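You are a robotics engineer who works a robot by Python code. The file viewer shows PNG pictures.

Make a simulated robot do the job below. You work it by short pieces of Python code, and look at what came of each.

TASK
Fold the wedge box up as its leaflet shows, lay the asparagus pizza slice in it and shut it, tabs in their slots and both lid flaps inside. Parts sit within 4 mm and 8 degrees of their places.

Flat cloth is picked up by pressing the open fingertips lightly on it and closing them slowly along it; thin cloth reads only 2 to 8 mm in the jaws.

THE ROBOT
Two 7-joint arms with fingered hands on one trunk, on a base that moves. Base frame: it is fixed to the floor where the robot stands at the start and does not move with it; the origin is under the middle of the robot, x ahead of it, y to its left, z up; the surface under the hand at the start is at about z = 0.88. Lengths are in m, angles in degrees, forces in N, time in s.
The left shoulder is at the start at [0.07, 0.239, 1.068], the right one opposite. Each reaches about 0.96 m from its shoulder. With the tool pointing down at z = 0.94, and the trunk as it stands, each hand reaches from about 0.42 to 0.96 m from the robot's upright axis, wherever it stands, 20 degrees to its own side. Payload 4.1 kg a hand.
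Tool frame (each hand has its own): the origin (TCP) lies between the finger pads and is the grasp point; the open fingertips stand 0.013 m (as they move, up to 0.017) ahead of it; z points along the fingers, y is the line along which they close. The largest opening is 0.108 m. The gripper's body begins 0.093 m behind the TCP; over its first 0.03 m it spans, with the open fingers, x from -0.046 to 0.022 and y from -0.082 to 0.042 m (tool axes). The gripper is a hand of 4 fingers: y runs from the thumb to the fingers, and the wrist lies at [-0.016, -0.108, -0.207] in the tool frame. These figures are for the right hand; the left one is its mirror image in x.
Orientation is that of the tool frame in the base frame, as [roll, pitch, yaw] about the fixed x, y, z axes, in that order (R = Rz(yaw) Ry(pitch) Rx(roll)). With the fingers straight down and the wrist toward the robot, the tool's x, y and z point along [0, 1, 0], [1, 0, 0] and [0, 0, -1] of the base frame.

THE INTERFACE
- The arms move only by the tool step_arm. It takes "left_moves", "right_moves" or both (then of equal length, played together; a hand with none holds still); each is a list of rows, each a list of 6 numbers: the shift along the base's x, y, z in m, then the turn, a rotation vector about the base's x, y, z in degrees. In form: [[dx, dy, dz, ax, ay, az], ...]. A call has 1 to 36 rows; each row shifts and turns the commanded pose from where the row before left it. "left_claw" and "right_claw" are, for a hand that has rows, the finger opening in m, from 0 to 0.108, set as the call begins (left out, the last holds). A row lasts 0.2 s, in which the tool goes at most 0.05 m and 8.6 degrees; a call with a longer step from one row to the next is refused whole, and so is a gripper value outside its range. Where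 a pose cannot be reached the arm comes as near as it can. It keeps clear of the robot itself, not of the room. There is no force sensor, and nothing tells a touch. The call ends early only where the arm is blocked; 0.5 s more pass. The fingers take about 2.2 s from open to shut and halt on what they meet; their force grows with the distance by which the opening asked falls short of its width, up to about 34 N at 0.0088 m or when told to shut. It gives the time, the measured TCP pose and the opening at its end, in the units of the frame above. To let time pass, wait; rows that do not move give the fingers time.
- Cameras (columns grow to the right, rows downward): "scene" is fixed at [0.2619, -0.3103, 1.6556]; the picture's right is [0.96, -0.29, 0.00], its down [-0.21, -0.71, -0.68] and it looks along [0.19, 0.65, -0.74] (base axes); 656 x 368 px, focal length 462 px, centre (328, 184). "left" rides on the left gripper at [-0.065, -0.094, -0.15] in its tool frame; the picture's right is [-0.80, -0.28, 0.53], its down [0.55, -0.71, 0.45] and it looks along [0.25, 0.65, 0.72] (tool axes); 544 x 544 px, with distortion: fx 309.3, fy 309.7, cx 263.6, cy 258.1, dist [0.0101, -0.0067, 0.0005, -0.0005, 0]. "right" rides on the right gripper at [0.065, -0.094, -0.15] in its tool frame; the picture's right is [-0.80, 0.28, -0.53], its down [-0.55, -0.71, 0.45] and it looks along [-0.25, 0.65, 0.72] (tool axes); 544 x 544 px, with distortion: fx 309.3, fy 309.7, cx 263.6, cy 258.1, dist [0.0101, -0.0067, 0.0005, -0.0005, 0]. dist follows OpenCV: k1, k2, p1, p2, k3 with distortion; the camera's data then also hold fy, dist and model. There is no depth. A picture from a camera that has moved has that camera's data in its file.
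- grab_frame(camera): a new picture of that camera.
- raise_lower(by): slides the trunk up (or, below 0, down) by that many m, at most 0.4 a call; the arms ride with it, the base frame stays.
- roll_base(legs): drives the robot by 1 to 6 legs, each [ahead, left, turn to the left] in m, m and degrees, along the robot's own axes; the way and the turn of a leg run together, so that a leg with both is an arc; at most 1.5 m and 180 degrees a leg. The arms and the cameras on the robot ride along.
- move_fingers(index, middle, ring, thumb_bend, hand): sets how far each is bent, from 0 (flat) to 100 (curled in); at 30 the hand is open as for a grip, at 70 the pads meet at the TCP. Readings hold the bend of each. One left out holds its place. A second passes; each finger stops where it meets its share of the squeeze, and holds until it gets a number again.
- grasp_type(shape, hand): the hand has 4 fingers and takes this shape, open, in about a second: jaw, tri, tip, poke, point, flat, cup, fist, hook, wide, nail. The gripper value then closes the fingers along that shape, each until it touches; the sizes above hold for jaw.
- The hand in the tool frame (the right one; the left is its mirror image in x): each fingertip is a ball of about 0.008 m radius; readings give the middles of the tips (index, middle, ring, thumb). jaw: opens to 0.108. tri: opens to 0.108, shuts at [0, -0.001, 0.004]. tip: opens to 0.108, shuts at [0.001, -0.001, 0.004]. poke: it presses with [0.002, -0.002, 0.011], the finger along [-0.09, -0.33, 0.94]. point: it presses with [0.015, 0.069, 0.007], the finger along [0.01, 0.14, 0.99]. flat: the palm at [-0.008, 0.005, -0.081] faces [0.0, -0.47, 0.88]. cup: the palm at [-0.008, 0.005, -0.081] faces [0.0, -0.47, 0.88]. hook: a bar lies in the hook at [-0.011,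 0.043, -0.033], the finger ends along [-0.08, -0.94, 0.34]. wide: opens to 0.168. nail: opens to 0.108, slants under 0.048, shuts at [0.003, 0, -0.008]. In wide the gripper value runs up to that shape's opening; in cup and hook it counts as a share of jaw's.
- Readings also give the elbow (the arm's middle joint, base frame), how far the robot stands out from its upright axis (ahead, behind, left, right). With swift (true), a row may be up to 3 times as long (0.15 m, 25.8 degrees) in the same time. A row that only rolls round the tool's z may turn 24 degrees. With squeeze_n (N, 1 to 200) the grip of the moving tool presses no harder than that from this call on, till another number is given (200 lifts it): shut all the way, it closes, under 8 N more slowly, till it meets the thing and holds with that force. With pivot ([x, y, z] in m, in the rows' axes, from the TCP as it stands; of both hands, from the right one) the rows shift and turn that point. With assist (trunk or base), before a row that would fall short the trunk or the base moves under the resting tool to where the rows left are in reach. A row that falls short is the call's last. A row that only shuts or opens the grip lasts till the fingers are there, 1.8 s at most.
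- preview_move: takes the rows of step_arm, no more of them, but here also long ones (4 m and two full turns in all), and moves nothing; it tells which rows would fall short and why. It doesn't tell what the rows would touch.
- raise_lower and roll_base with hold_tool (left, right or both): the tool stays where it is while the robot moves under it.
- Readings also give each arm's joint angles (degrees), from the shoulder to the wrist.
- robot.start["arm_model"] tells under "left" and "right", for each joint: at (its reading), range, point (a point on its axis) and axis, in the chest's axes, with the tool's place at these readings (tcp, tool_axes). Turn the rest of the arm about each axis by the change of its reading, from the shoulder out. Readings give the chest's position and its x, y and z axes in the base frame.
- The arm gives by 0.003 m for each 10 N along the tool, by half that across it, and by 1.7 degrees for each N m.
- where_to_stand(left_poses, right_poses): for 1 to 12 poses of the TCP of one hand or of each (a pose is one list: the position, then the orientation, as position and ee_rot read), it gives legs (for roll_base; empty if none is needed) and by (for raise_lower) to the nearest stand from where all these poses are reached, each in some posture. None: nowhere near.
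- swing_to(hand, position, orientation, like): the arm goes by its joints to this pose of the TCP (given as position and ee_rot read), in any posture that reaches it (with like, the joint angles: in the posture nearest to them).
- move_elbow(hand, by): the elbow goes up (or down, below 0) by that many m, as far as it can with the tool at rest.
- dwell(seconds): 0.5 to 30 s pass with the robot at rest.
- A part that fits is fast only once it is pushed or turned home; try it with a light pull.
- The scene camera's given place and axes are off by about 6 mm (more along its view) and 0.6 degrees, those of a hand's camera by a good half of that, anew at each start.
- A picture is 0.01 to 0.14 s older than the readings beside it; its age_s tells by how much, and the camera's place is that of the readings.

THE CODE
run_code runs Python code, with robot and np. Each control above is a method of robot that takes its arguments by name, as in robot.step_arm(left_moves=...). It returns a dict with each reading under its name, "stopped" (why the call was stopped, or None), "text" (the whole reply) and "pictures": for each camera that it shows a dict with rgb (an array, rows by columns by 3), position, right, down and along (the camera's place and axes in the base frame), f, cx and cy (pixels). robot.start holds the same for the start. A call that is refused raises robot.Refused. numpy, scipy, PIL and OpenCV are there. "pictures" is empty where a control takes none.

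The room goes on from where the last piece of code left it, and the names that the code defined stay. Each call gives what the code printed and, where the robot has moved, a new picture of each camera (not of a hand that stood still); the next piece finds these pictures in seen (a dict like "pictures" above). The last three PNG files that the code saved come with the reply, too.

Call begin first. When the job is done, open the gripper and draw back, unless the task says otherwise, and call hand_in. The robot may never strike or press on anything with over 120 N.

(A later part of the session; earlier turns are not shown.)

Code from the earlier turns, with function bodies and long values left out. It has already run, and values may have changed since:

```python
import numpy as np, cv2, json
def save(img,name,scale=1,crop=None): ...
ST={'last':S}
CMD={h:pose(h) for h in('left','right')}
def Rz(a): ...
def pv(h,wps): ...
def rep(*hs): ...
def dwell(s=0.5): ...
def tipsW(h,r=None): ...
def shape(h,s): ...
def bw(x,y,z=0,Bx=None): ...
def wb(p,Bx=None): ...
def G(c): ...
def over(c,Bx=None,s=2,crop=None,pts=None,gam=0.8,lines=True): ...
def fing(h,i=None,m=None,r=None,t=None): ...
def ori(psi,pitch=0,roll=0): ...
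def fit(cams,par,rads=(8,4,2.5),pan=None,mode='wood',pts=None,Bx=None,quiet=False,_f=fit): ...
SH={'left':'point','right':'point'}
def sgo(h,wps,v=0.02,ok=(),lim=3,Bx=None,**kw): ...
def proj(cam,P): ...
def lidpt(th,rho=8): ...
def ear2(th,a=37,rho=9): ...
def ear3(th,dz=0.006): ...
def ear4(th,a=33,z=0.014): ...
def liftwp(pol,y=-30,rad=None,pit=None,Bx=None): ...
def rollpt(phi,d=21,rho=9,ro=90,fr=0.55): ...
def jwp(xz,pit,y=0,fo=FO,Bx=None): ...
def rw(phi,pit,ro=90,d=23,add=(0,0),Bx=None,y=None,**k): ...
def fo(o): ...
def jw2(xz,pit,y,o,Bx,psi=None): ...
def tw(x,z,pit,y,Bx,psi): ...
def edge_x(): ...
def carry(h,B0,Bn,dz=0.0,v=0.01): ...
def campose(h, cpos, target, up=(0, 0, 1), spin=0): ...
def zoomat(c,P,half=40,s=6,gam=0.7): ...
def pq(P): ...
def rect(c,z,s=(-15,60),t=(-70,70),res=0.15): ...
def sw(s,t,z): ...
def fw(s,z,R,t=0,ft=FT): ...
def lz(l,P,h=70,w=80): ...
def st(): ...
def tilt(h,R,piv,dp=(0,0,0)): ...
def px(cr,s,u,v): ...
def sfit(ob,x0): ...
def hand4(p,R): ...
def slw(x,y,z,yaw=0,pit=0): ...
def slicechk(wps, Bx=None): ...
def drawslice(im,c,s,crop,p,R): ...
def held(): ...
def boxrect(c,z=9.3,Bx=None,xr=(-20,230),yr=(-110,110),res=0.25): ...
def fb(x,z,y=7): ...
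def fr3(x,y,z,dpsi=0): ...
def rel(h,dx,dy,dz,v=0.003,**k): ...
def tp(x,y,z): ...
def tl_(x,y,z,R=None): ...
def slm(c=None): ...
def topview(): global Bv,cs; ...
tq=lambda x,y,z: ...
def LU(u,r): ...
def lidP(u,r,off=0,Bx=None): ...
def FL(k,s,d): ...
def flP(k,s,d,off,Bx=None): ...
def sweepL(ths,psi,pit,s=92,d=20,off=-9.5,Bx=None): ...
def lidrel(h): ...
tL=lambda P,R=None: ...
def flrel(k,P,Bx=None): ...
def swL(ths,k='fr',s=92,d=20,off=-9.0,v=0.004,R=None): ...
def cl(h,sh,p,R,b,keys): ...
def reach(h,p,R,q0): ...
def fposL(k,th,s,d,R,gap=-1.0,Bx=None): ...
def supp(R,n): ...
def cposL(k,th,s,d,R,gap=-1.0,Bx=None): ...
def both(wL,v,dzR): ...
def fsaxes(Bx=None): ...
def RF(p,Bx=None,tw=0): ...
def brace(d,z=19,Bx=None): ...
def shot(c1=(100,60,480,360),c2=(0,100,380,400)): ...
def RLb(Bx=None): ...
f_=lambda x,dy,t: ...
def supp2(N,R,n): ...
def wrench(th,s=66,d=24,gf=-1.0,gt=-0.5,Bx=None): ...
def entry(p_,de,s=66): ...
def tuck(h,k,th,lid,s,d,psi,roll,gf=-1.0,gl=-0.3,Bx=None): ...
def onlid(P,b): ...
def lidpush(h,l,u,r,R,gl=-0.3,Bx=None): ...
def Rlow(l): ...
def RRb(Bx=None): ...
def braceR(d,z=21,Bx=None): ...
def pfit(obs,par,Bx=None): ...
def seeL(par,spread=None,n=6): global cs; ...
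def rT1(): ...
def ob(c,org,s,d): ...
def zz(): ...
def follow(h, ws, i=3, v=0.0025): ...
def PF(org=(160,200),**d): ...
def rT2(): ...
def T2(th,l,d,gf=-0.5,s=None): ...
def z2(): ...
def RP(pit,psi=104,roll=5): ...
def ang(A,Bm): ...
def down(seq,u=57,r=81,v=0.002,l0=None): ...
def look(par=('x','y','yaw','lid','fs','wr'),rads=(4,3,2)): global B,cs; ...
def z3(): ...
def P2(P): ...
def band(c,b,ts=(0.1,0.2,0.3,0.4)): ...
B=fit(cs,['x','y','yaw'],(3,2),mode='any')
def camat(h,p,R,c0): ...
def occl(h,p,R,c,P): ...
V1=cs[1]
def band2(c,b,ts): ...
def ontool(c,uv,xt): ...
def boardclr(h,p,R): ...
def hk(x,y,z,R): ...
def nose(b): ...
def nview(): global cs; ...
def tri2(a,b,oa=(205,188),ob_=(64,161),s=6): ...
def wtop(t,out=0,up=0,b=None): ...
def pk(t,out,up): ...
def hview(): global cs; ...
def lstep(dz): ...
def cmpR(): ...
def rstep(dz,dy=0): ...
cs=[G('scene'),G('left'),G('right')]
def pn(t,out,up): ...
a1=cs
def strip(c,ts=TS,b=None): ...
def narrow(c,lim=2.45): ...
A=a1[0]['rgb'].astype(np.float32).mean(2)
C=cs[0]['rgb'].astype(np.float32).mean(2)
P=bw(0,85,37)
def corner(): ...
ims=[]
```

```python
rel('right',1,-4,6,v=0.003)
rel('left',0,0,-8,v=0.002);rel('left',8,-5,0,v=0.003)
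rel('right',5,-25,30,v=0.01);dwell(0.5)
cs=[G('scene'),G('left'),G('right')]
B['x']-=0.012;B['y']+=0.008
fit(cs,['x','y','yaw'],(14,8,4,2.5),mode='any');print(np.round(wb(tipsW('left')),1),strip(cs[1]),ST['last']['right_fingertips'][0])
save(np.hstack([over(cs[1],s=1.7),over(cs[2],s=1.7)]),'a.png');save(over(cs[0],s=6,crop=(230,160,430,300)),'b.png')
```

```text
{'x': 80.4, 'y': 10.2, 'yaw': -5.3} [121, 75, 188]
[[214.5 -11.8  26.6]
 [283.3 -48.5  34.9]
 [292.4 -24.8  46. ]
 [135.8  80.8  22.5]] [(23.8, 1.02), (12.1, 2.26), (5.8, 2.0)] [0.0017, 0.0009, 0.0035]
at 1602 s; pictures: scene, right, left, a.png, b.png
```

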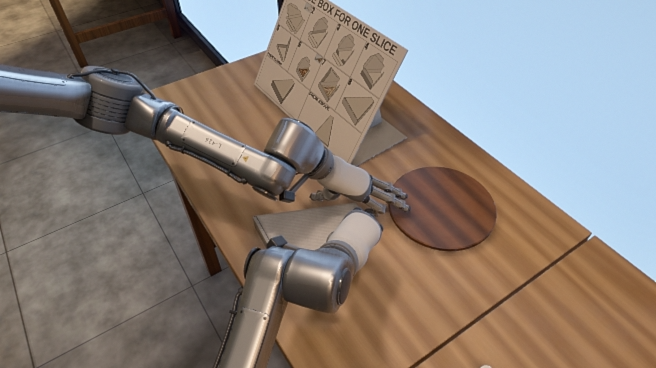

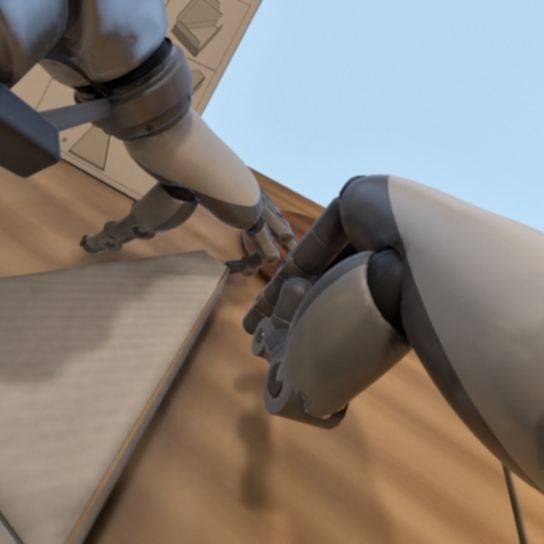

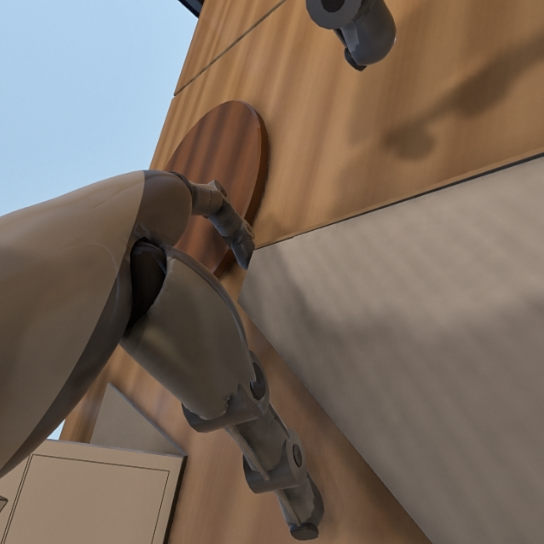

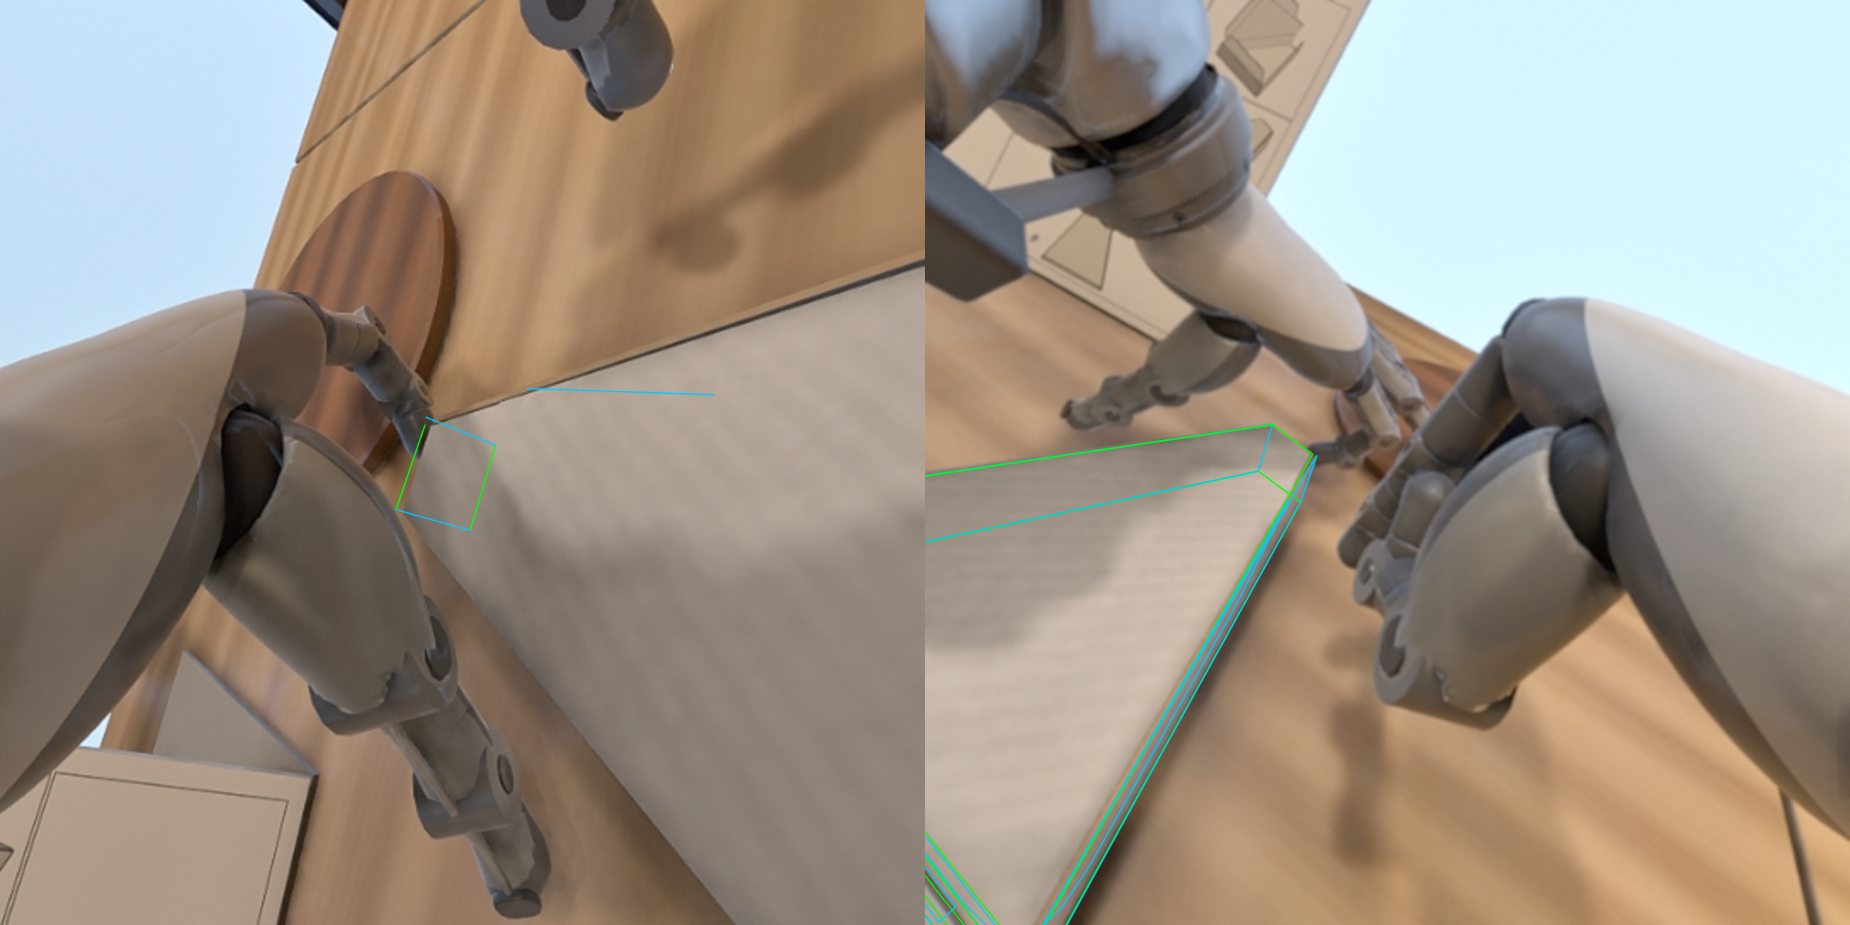

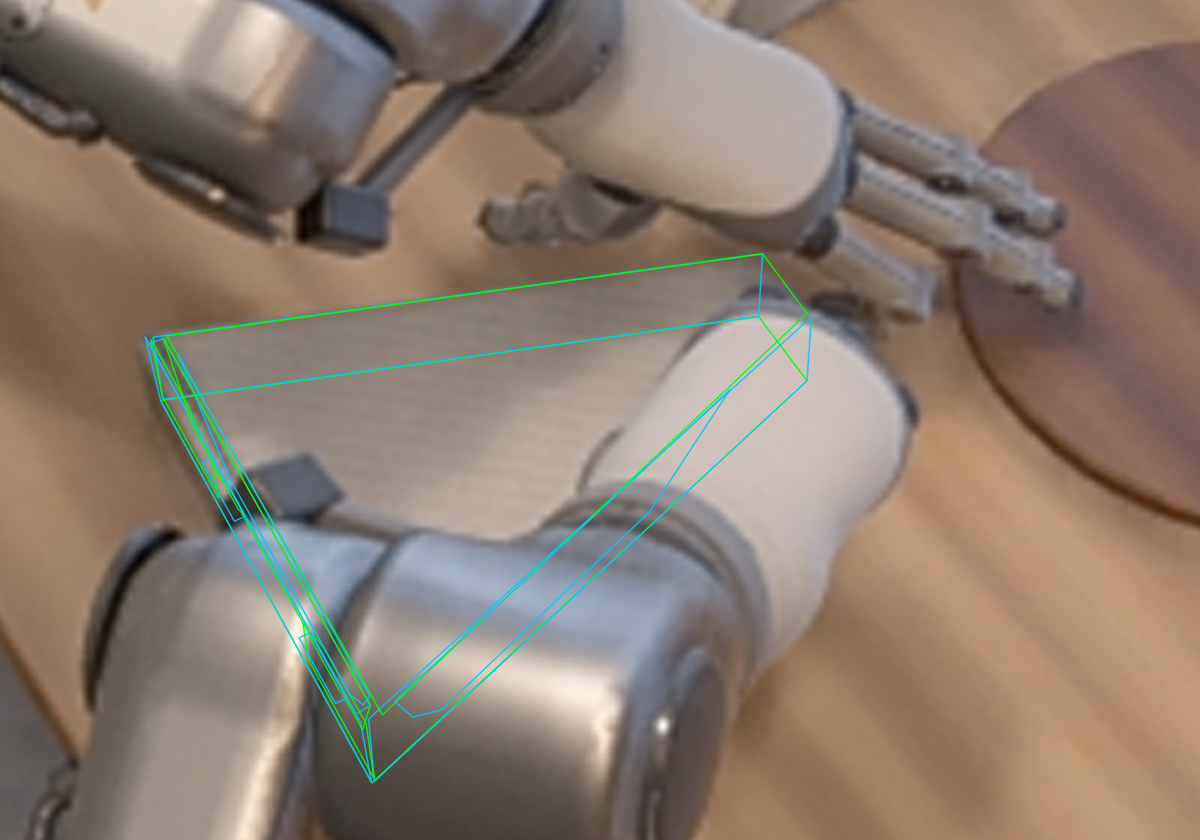

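```python
rel('left',6,0,0,v=0.003)
p,R=CMD['right']
w=[(p+[0,-0.08,0.05],R),(np.array([0.10,-0.30,0.24]),ori(20,0,0))]
sgo('right',w,v=0.03,w=4)
p,R=CMD['left'];sgo('left',[(p+[0,0,0.10],R)],v=0.015)
shape('left','jaw');dwell(1);fing('left',t=100);fing('left',t=100);dwell(0.5);SH['left']='f3';print(ST['last']['left_bend'])
shape('right','jaw');SH['right']='jaw108'
RV=Rz(B['yaw'])@ori(-55,-35,0)
wl=[(bw(110,-40,120),RV),(bw(100,-80,85),RV)]
print(pv('left',wl));sgo('left',wl,v=0.025,w=4,lim=15)
dwell(1)
cs=[G('scene'),G('left'),G('right')];rep()
fit(cs,['x','y','yaw'],(6,4,2.5),mode='any')
V2=cs[1];Bv2=dict(B);fit([V2],['x','y','z','yaw'],rads=(10,6,3),mode='any',Bx=Bv2)
o2=band2(V2,Bv2,np.arange(0.06,0.9,0.07))
save(np.vstack([over(V1,s=9,crop=(340,355,540,425),lines=False),over(V2,s=9,crop=(340,355,540,425),lines=False)]),'a.png')
```

```text
[30.0, 30.0, 30.0, 99.0]
every row is in reach
left [174.5 -77.1  81.4] [145.2   0.   29.6] open 0.0302 err [ 1.9  1.6 -3.6] [ 0.2  0.1 -0.1] q [34.6, 29.9, -59.4, 96.7, 36.6, -16.0, 8.3]
right [ 100.3 -304.3  243.9] [-179.9    0.4  110.2] open 0.1055 err [ 0.3 -4.3  3.9] [-0.4 -0.   0.2] q [22.3, 50.9, -15.1, 133.6, 47.7, -89.6, 30.8]
{'x': 81.2, 'y': 10.9, 'yaw': -5.1} [152, 80, 105]
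{'x': 81.9, 'y': 8.0, 'z': -1.9, 'yaw': -4.1} [94]
t 0.06 r 151  edges 8.6 13.6  width 5.00 px  sz 1.85 sg 1.92  -> 2.71 mm if no gap; min 52
t 0.13 r 142  edges 7.9 12.2  width 4.30 px  sz 1.75 sg 1.82  -> 2.45 mm if no gap; min 49
t 0.20 r 133  edges 7.0 11.0  width 4.00 px  sz 1.67 sg 1.74  -> 2.40 mm if no gap; min 55
t 0.27 r 124  edges 6.2 9.9  width 3.70 px  sz 1.59 sg 1.66  -> 2.32 mm if no gap; min 56
t 0.34 r 115  edges 5.4 8.7  width 3.30 px  sz 1.52 sg 1.58  -> 2.17 mm if no gap; min 53
t 0.41 r 106  edges 4.8 7.6  width 2.80 px  sz 1.46 sg 1.51  -> 1.92 mm if no gap; min 47
t 0.48 r 97  edges 4.5 6.6  width 2.10 px  sz 1.40 sg 1.45  -> 1.50 mm if no gap; min 45
t 0.55 r 88  edges 3.9 5.8  width 1.90 px  sz 1.34 sg 1.40  -> 1.41 mm if no gap; min 54
t 0.62 r 79  edges 0.5 5.2  width 4.70 px  sz 1.29 sg 1.34  -> 3.63 mm if no gap; min 51
t 0.69 r 70  edges 0.3 4.2  width 3.90 px  sz 1.25 sg 1.29  -> 3.13 mm if no gap; min 50
t 0.76 r 61  edges 2.1 3.7  width 1.60 px  sz 1.20 sg 1.25  -> 1.33 mm if no gap; min 81
t 0.83 r 52  edges 1.4 2.8  width 1.40 px  sz 1.16 sg 1.21  -> 1.20 mm if no gap; min 91
at 1618 s; pictures: scene, right, left, a.png
```

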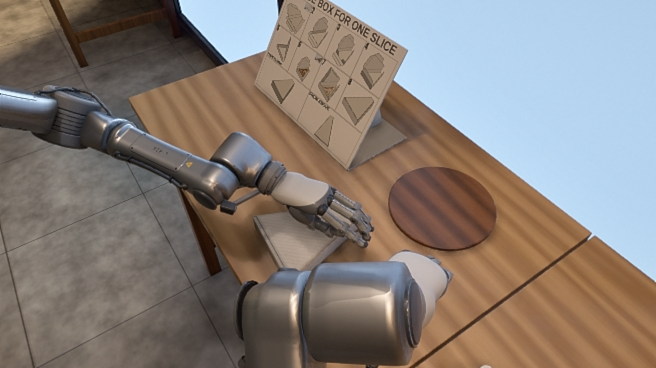

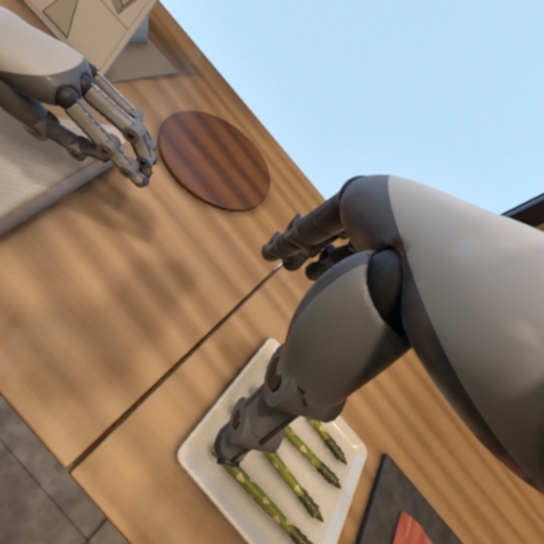

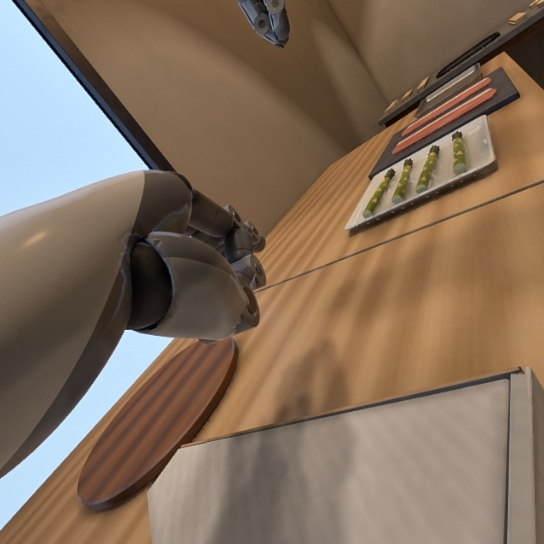

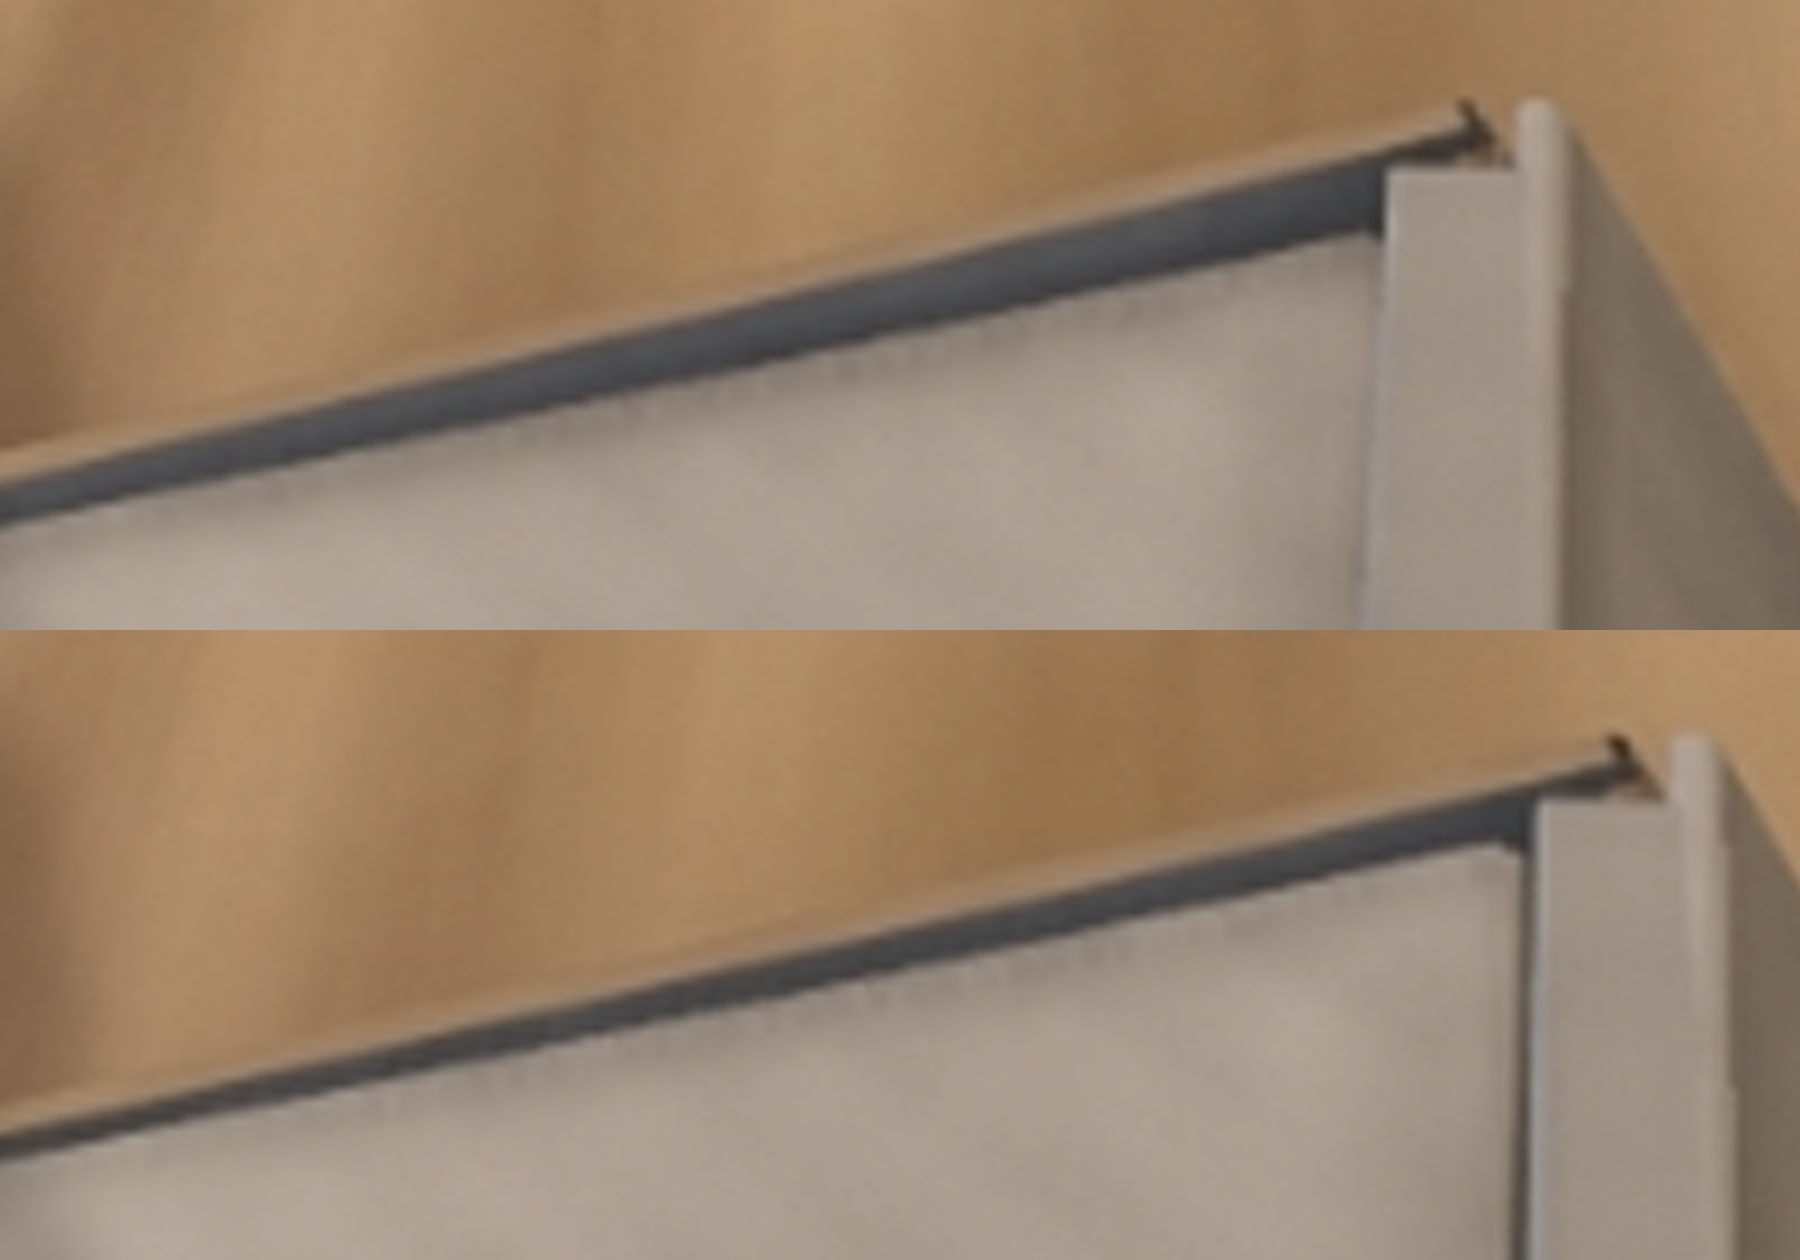

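```python
R1=Rz(B['yaw'])@ori(-30,-10,0)
wl=[(bw(100,-60,130),RV),(bw(60,70,130),R1)]
print(pv('left',wl));sgo('left',wl,v=0.03,w=4,lim=15)
dwell(1)
B['lid']=90.2
cs=[G('scene'),G('left'),G('right')];rep()
Bv3=dict(B);fit(cs,['x','y','yaw'],(6,4,2.5),mode='any');fit([cs[1]],['x','y','z','yaw'],(6,4,2.5),mode='any',Bx=Bv3);fit([cs[1]],['x','y','z','yaw','ro'],(3,2),mode='any',Bx=Bv3)
save(np.hstack([over(cs[1],Bv3,s=1.7,lines=False),over(cs[1],Bv3,s=1.7)]),'a.png')
```

```text
every row is in reach
left [149.7  78.8 125.5] [170.    0.   54.8] open 0.0302 err [ 2.5  3.5 -4.5] [ 0.   0.  -0.1] q [30.5, 40.1, -48.1, 118.2, 25.9, -60.9, 33.6]
right [ 100.8 -303.9  244. ] [-179.9    0.4  110.2] open 0.1055 err [ 0.8 -3.9  4. ] [-0.4 -0.   0.2] q [22.4, 50.9, -15.2, 133.4, 47.7, -89.5, 30.8]
{'x': 78.8, 'y': 12.8, 'yaw': -5.8} [227, 223, 154]
{'x': 76.9, 'y': 12.7, 'z': 4.7, 'yaw': -5.4} [233]
{'x': 77.1, 'y': 12.7, 'z': 4.3, 'yaw': -5.5, 'ro': 88.3} [234]
at 1622 s; pictures: scene, left, a.png
```

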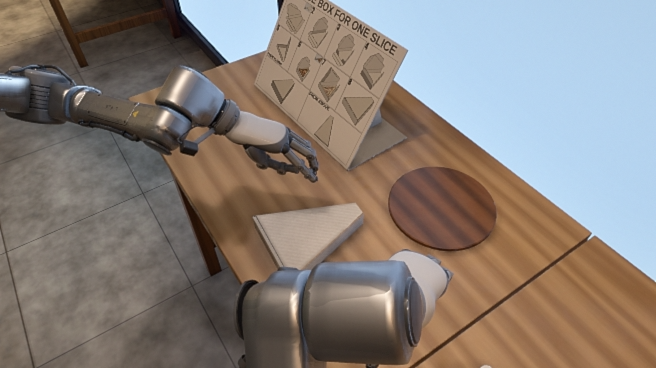

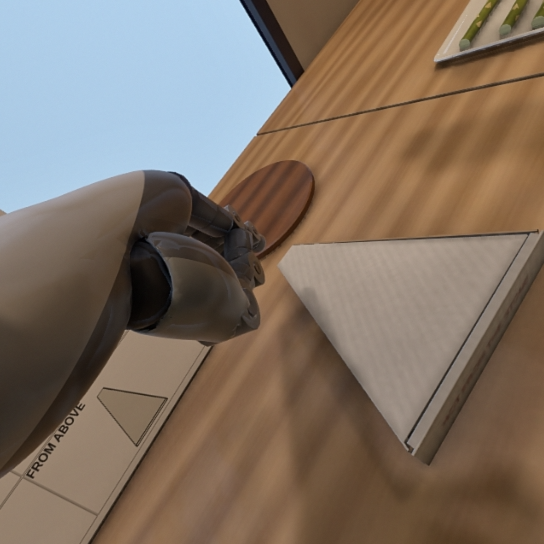

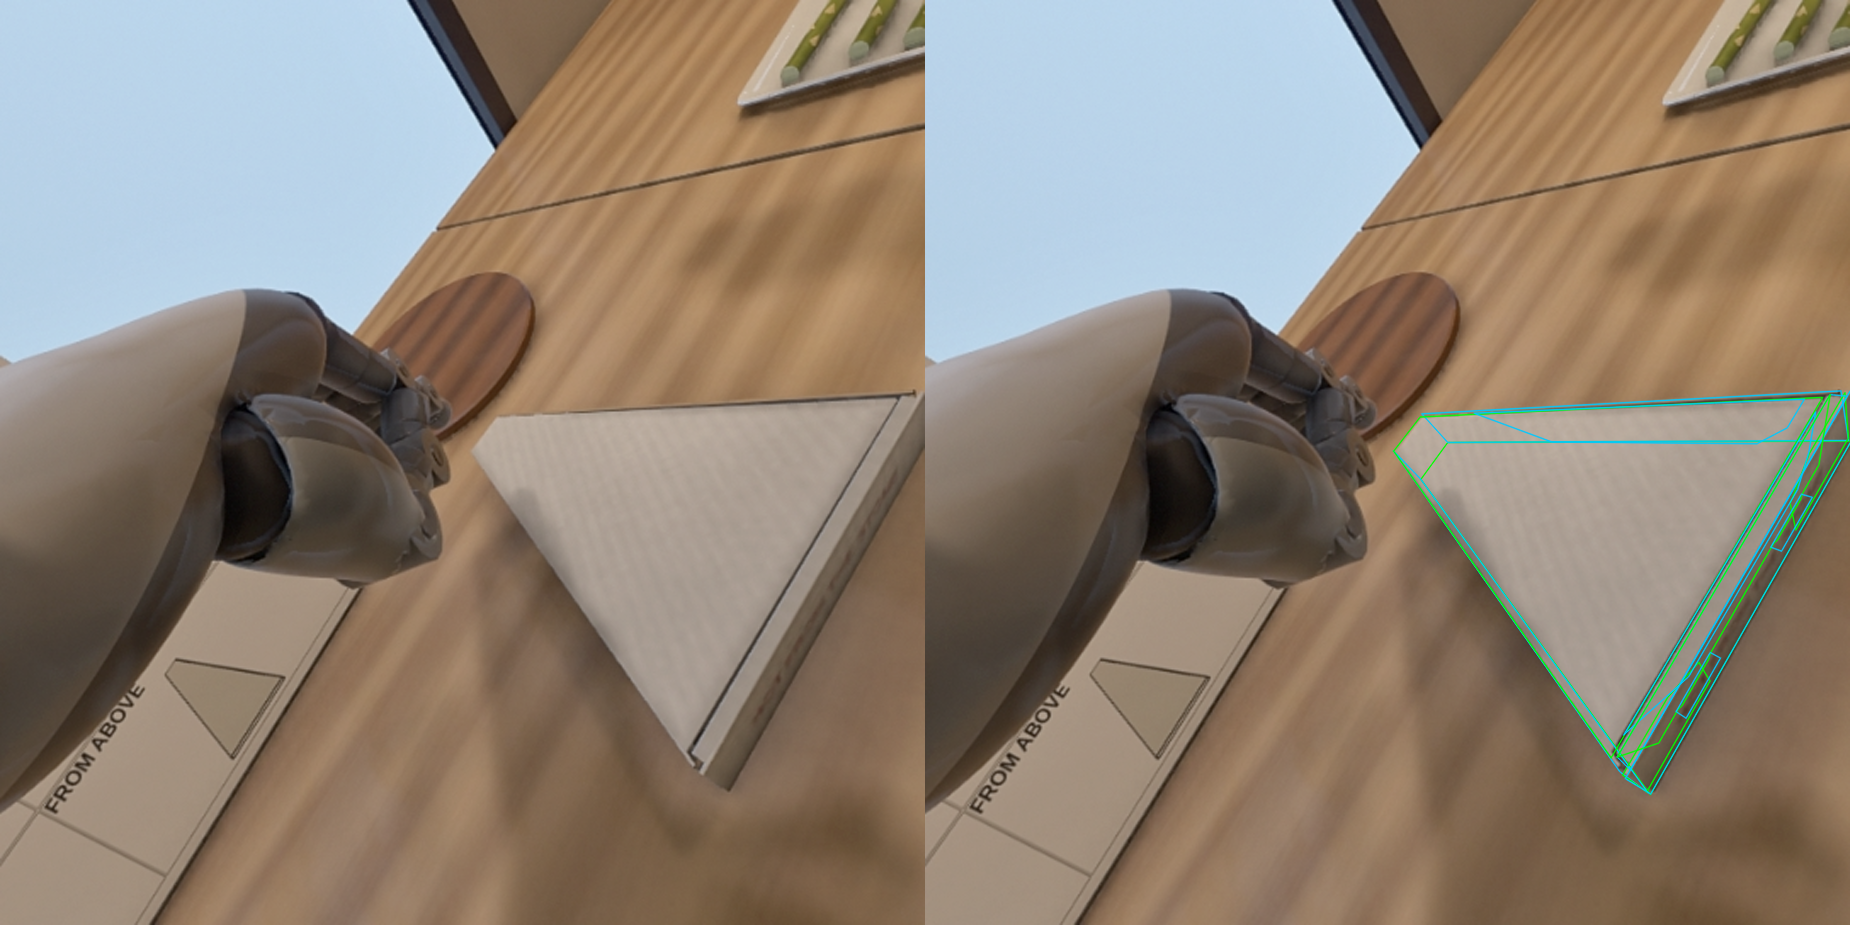

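```python
shape('left','jaw');dwell(1);SH['left']='jaw108'
p,R=CMD['left']
wl=[(np.array([0.11,0.14,0.20]),R)]
print(pv('left',wl));sgo('left',wl,v=0.03,w=4,lim=15);dwell(1)
F1=G('left');S1=G('scene')
dwell(30)
cs=[G('scene'),G('left'),G('right')];rep()
u=proj(cs[1],bw(70,0,30)[None])[0].astype(int);print(u)
x0=int(np.clip(u[0]-130,0,284));y0=int(np.clip(u[1]-130,0,284))
save(np.hstack([over(c,s=3,crop=(x0,y0,x0+260,y0+260),lines=False) for c in(F1,cs[1])]),'a.png')
S0=robot.start['pictures']['scene']['rgb']
save(np.hstack([S0,cs[0]['rgb']]),'b.png')
```

```text
every row is in reach
left [111.5 142.3 196. ] [170.    0.   54.8] open 0.1047 err [ 1.5  2.3 -4. ] [ 0.   0.  -0.1] q [28.6, 52.7, -40.8, 131.7, 35.3, -64.2, 34.8]
right [ 100.  -303.4  244.1] [-179.9    0.4  110.2] open 0.1055 err [-0.  -3.4  4.1] [-0.4 -0.   0.2] q [22.4, 50.9, -15.2, 133.4, 47.7, -89.5, 30.8]
[400 271]
at 1656 s; pictures: scene, left, a.png, b.png
```

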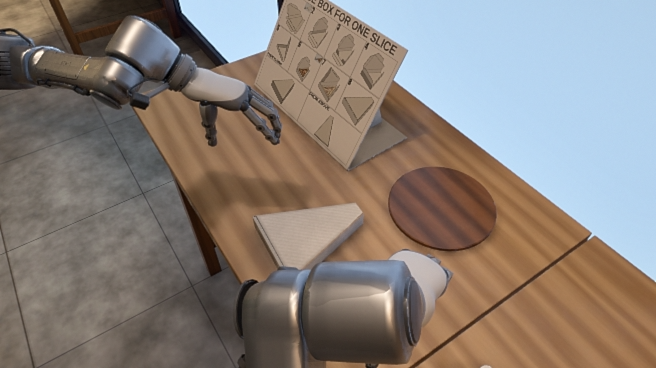

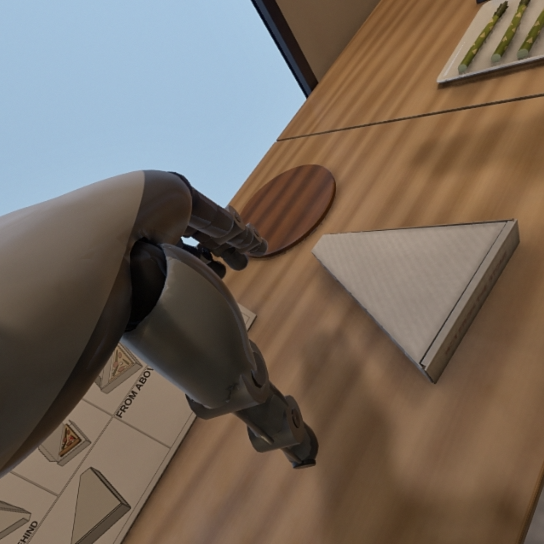

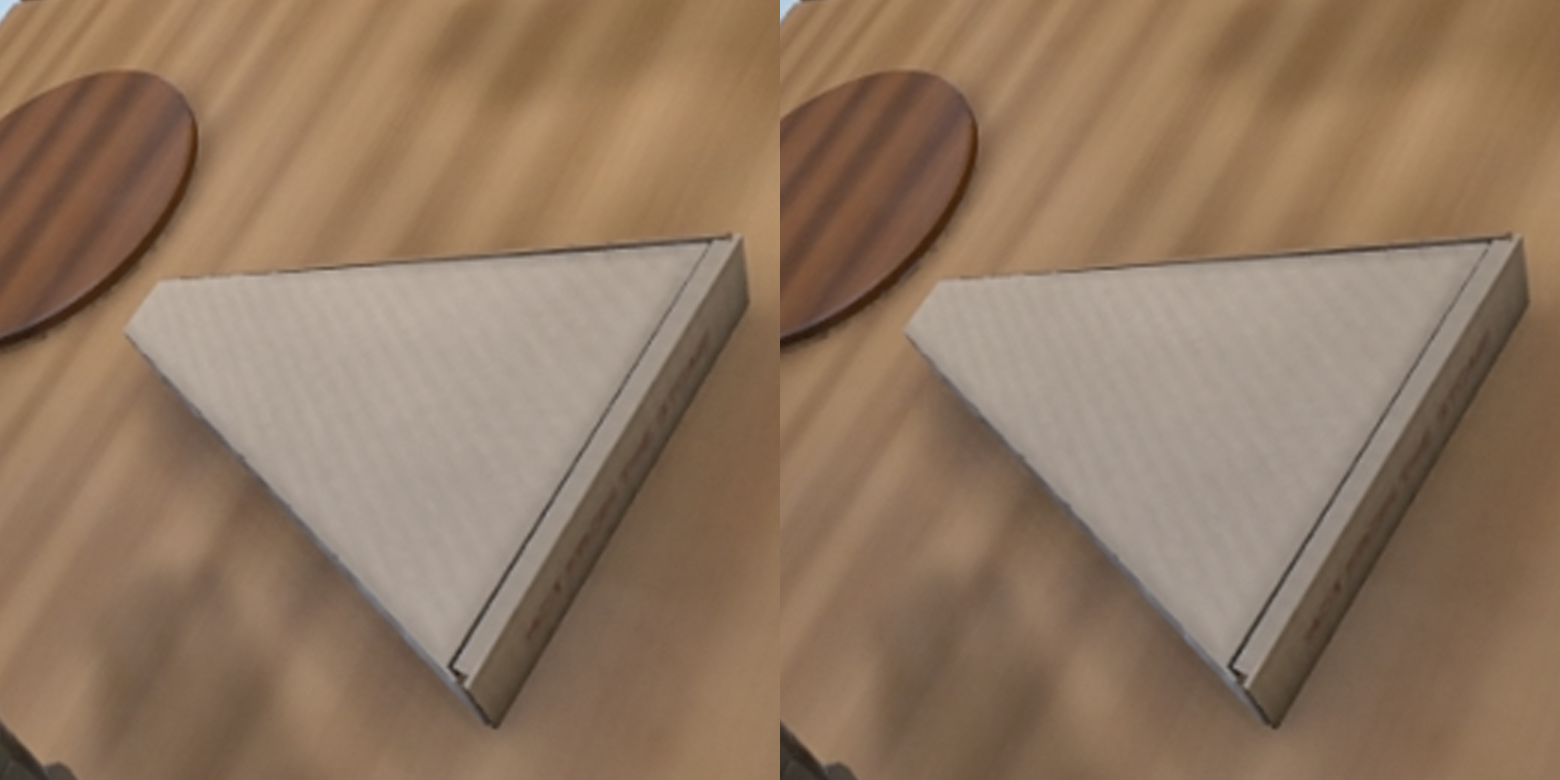

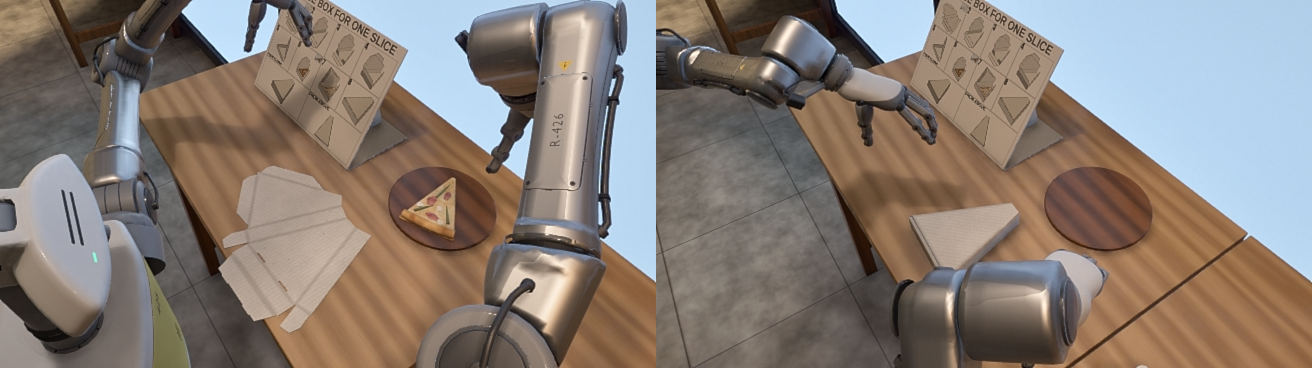

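Request:
hand_in()

```text
Handed in.
```

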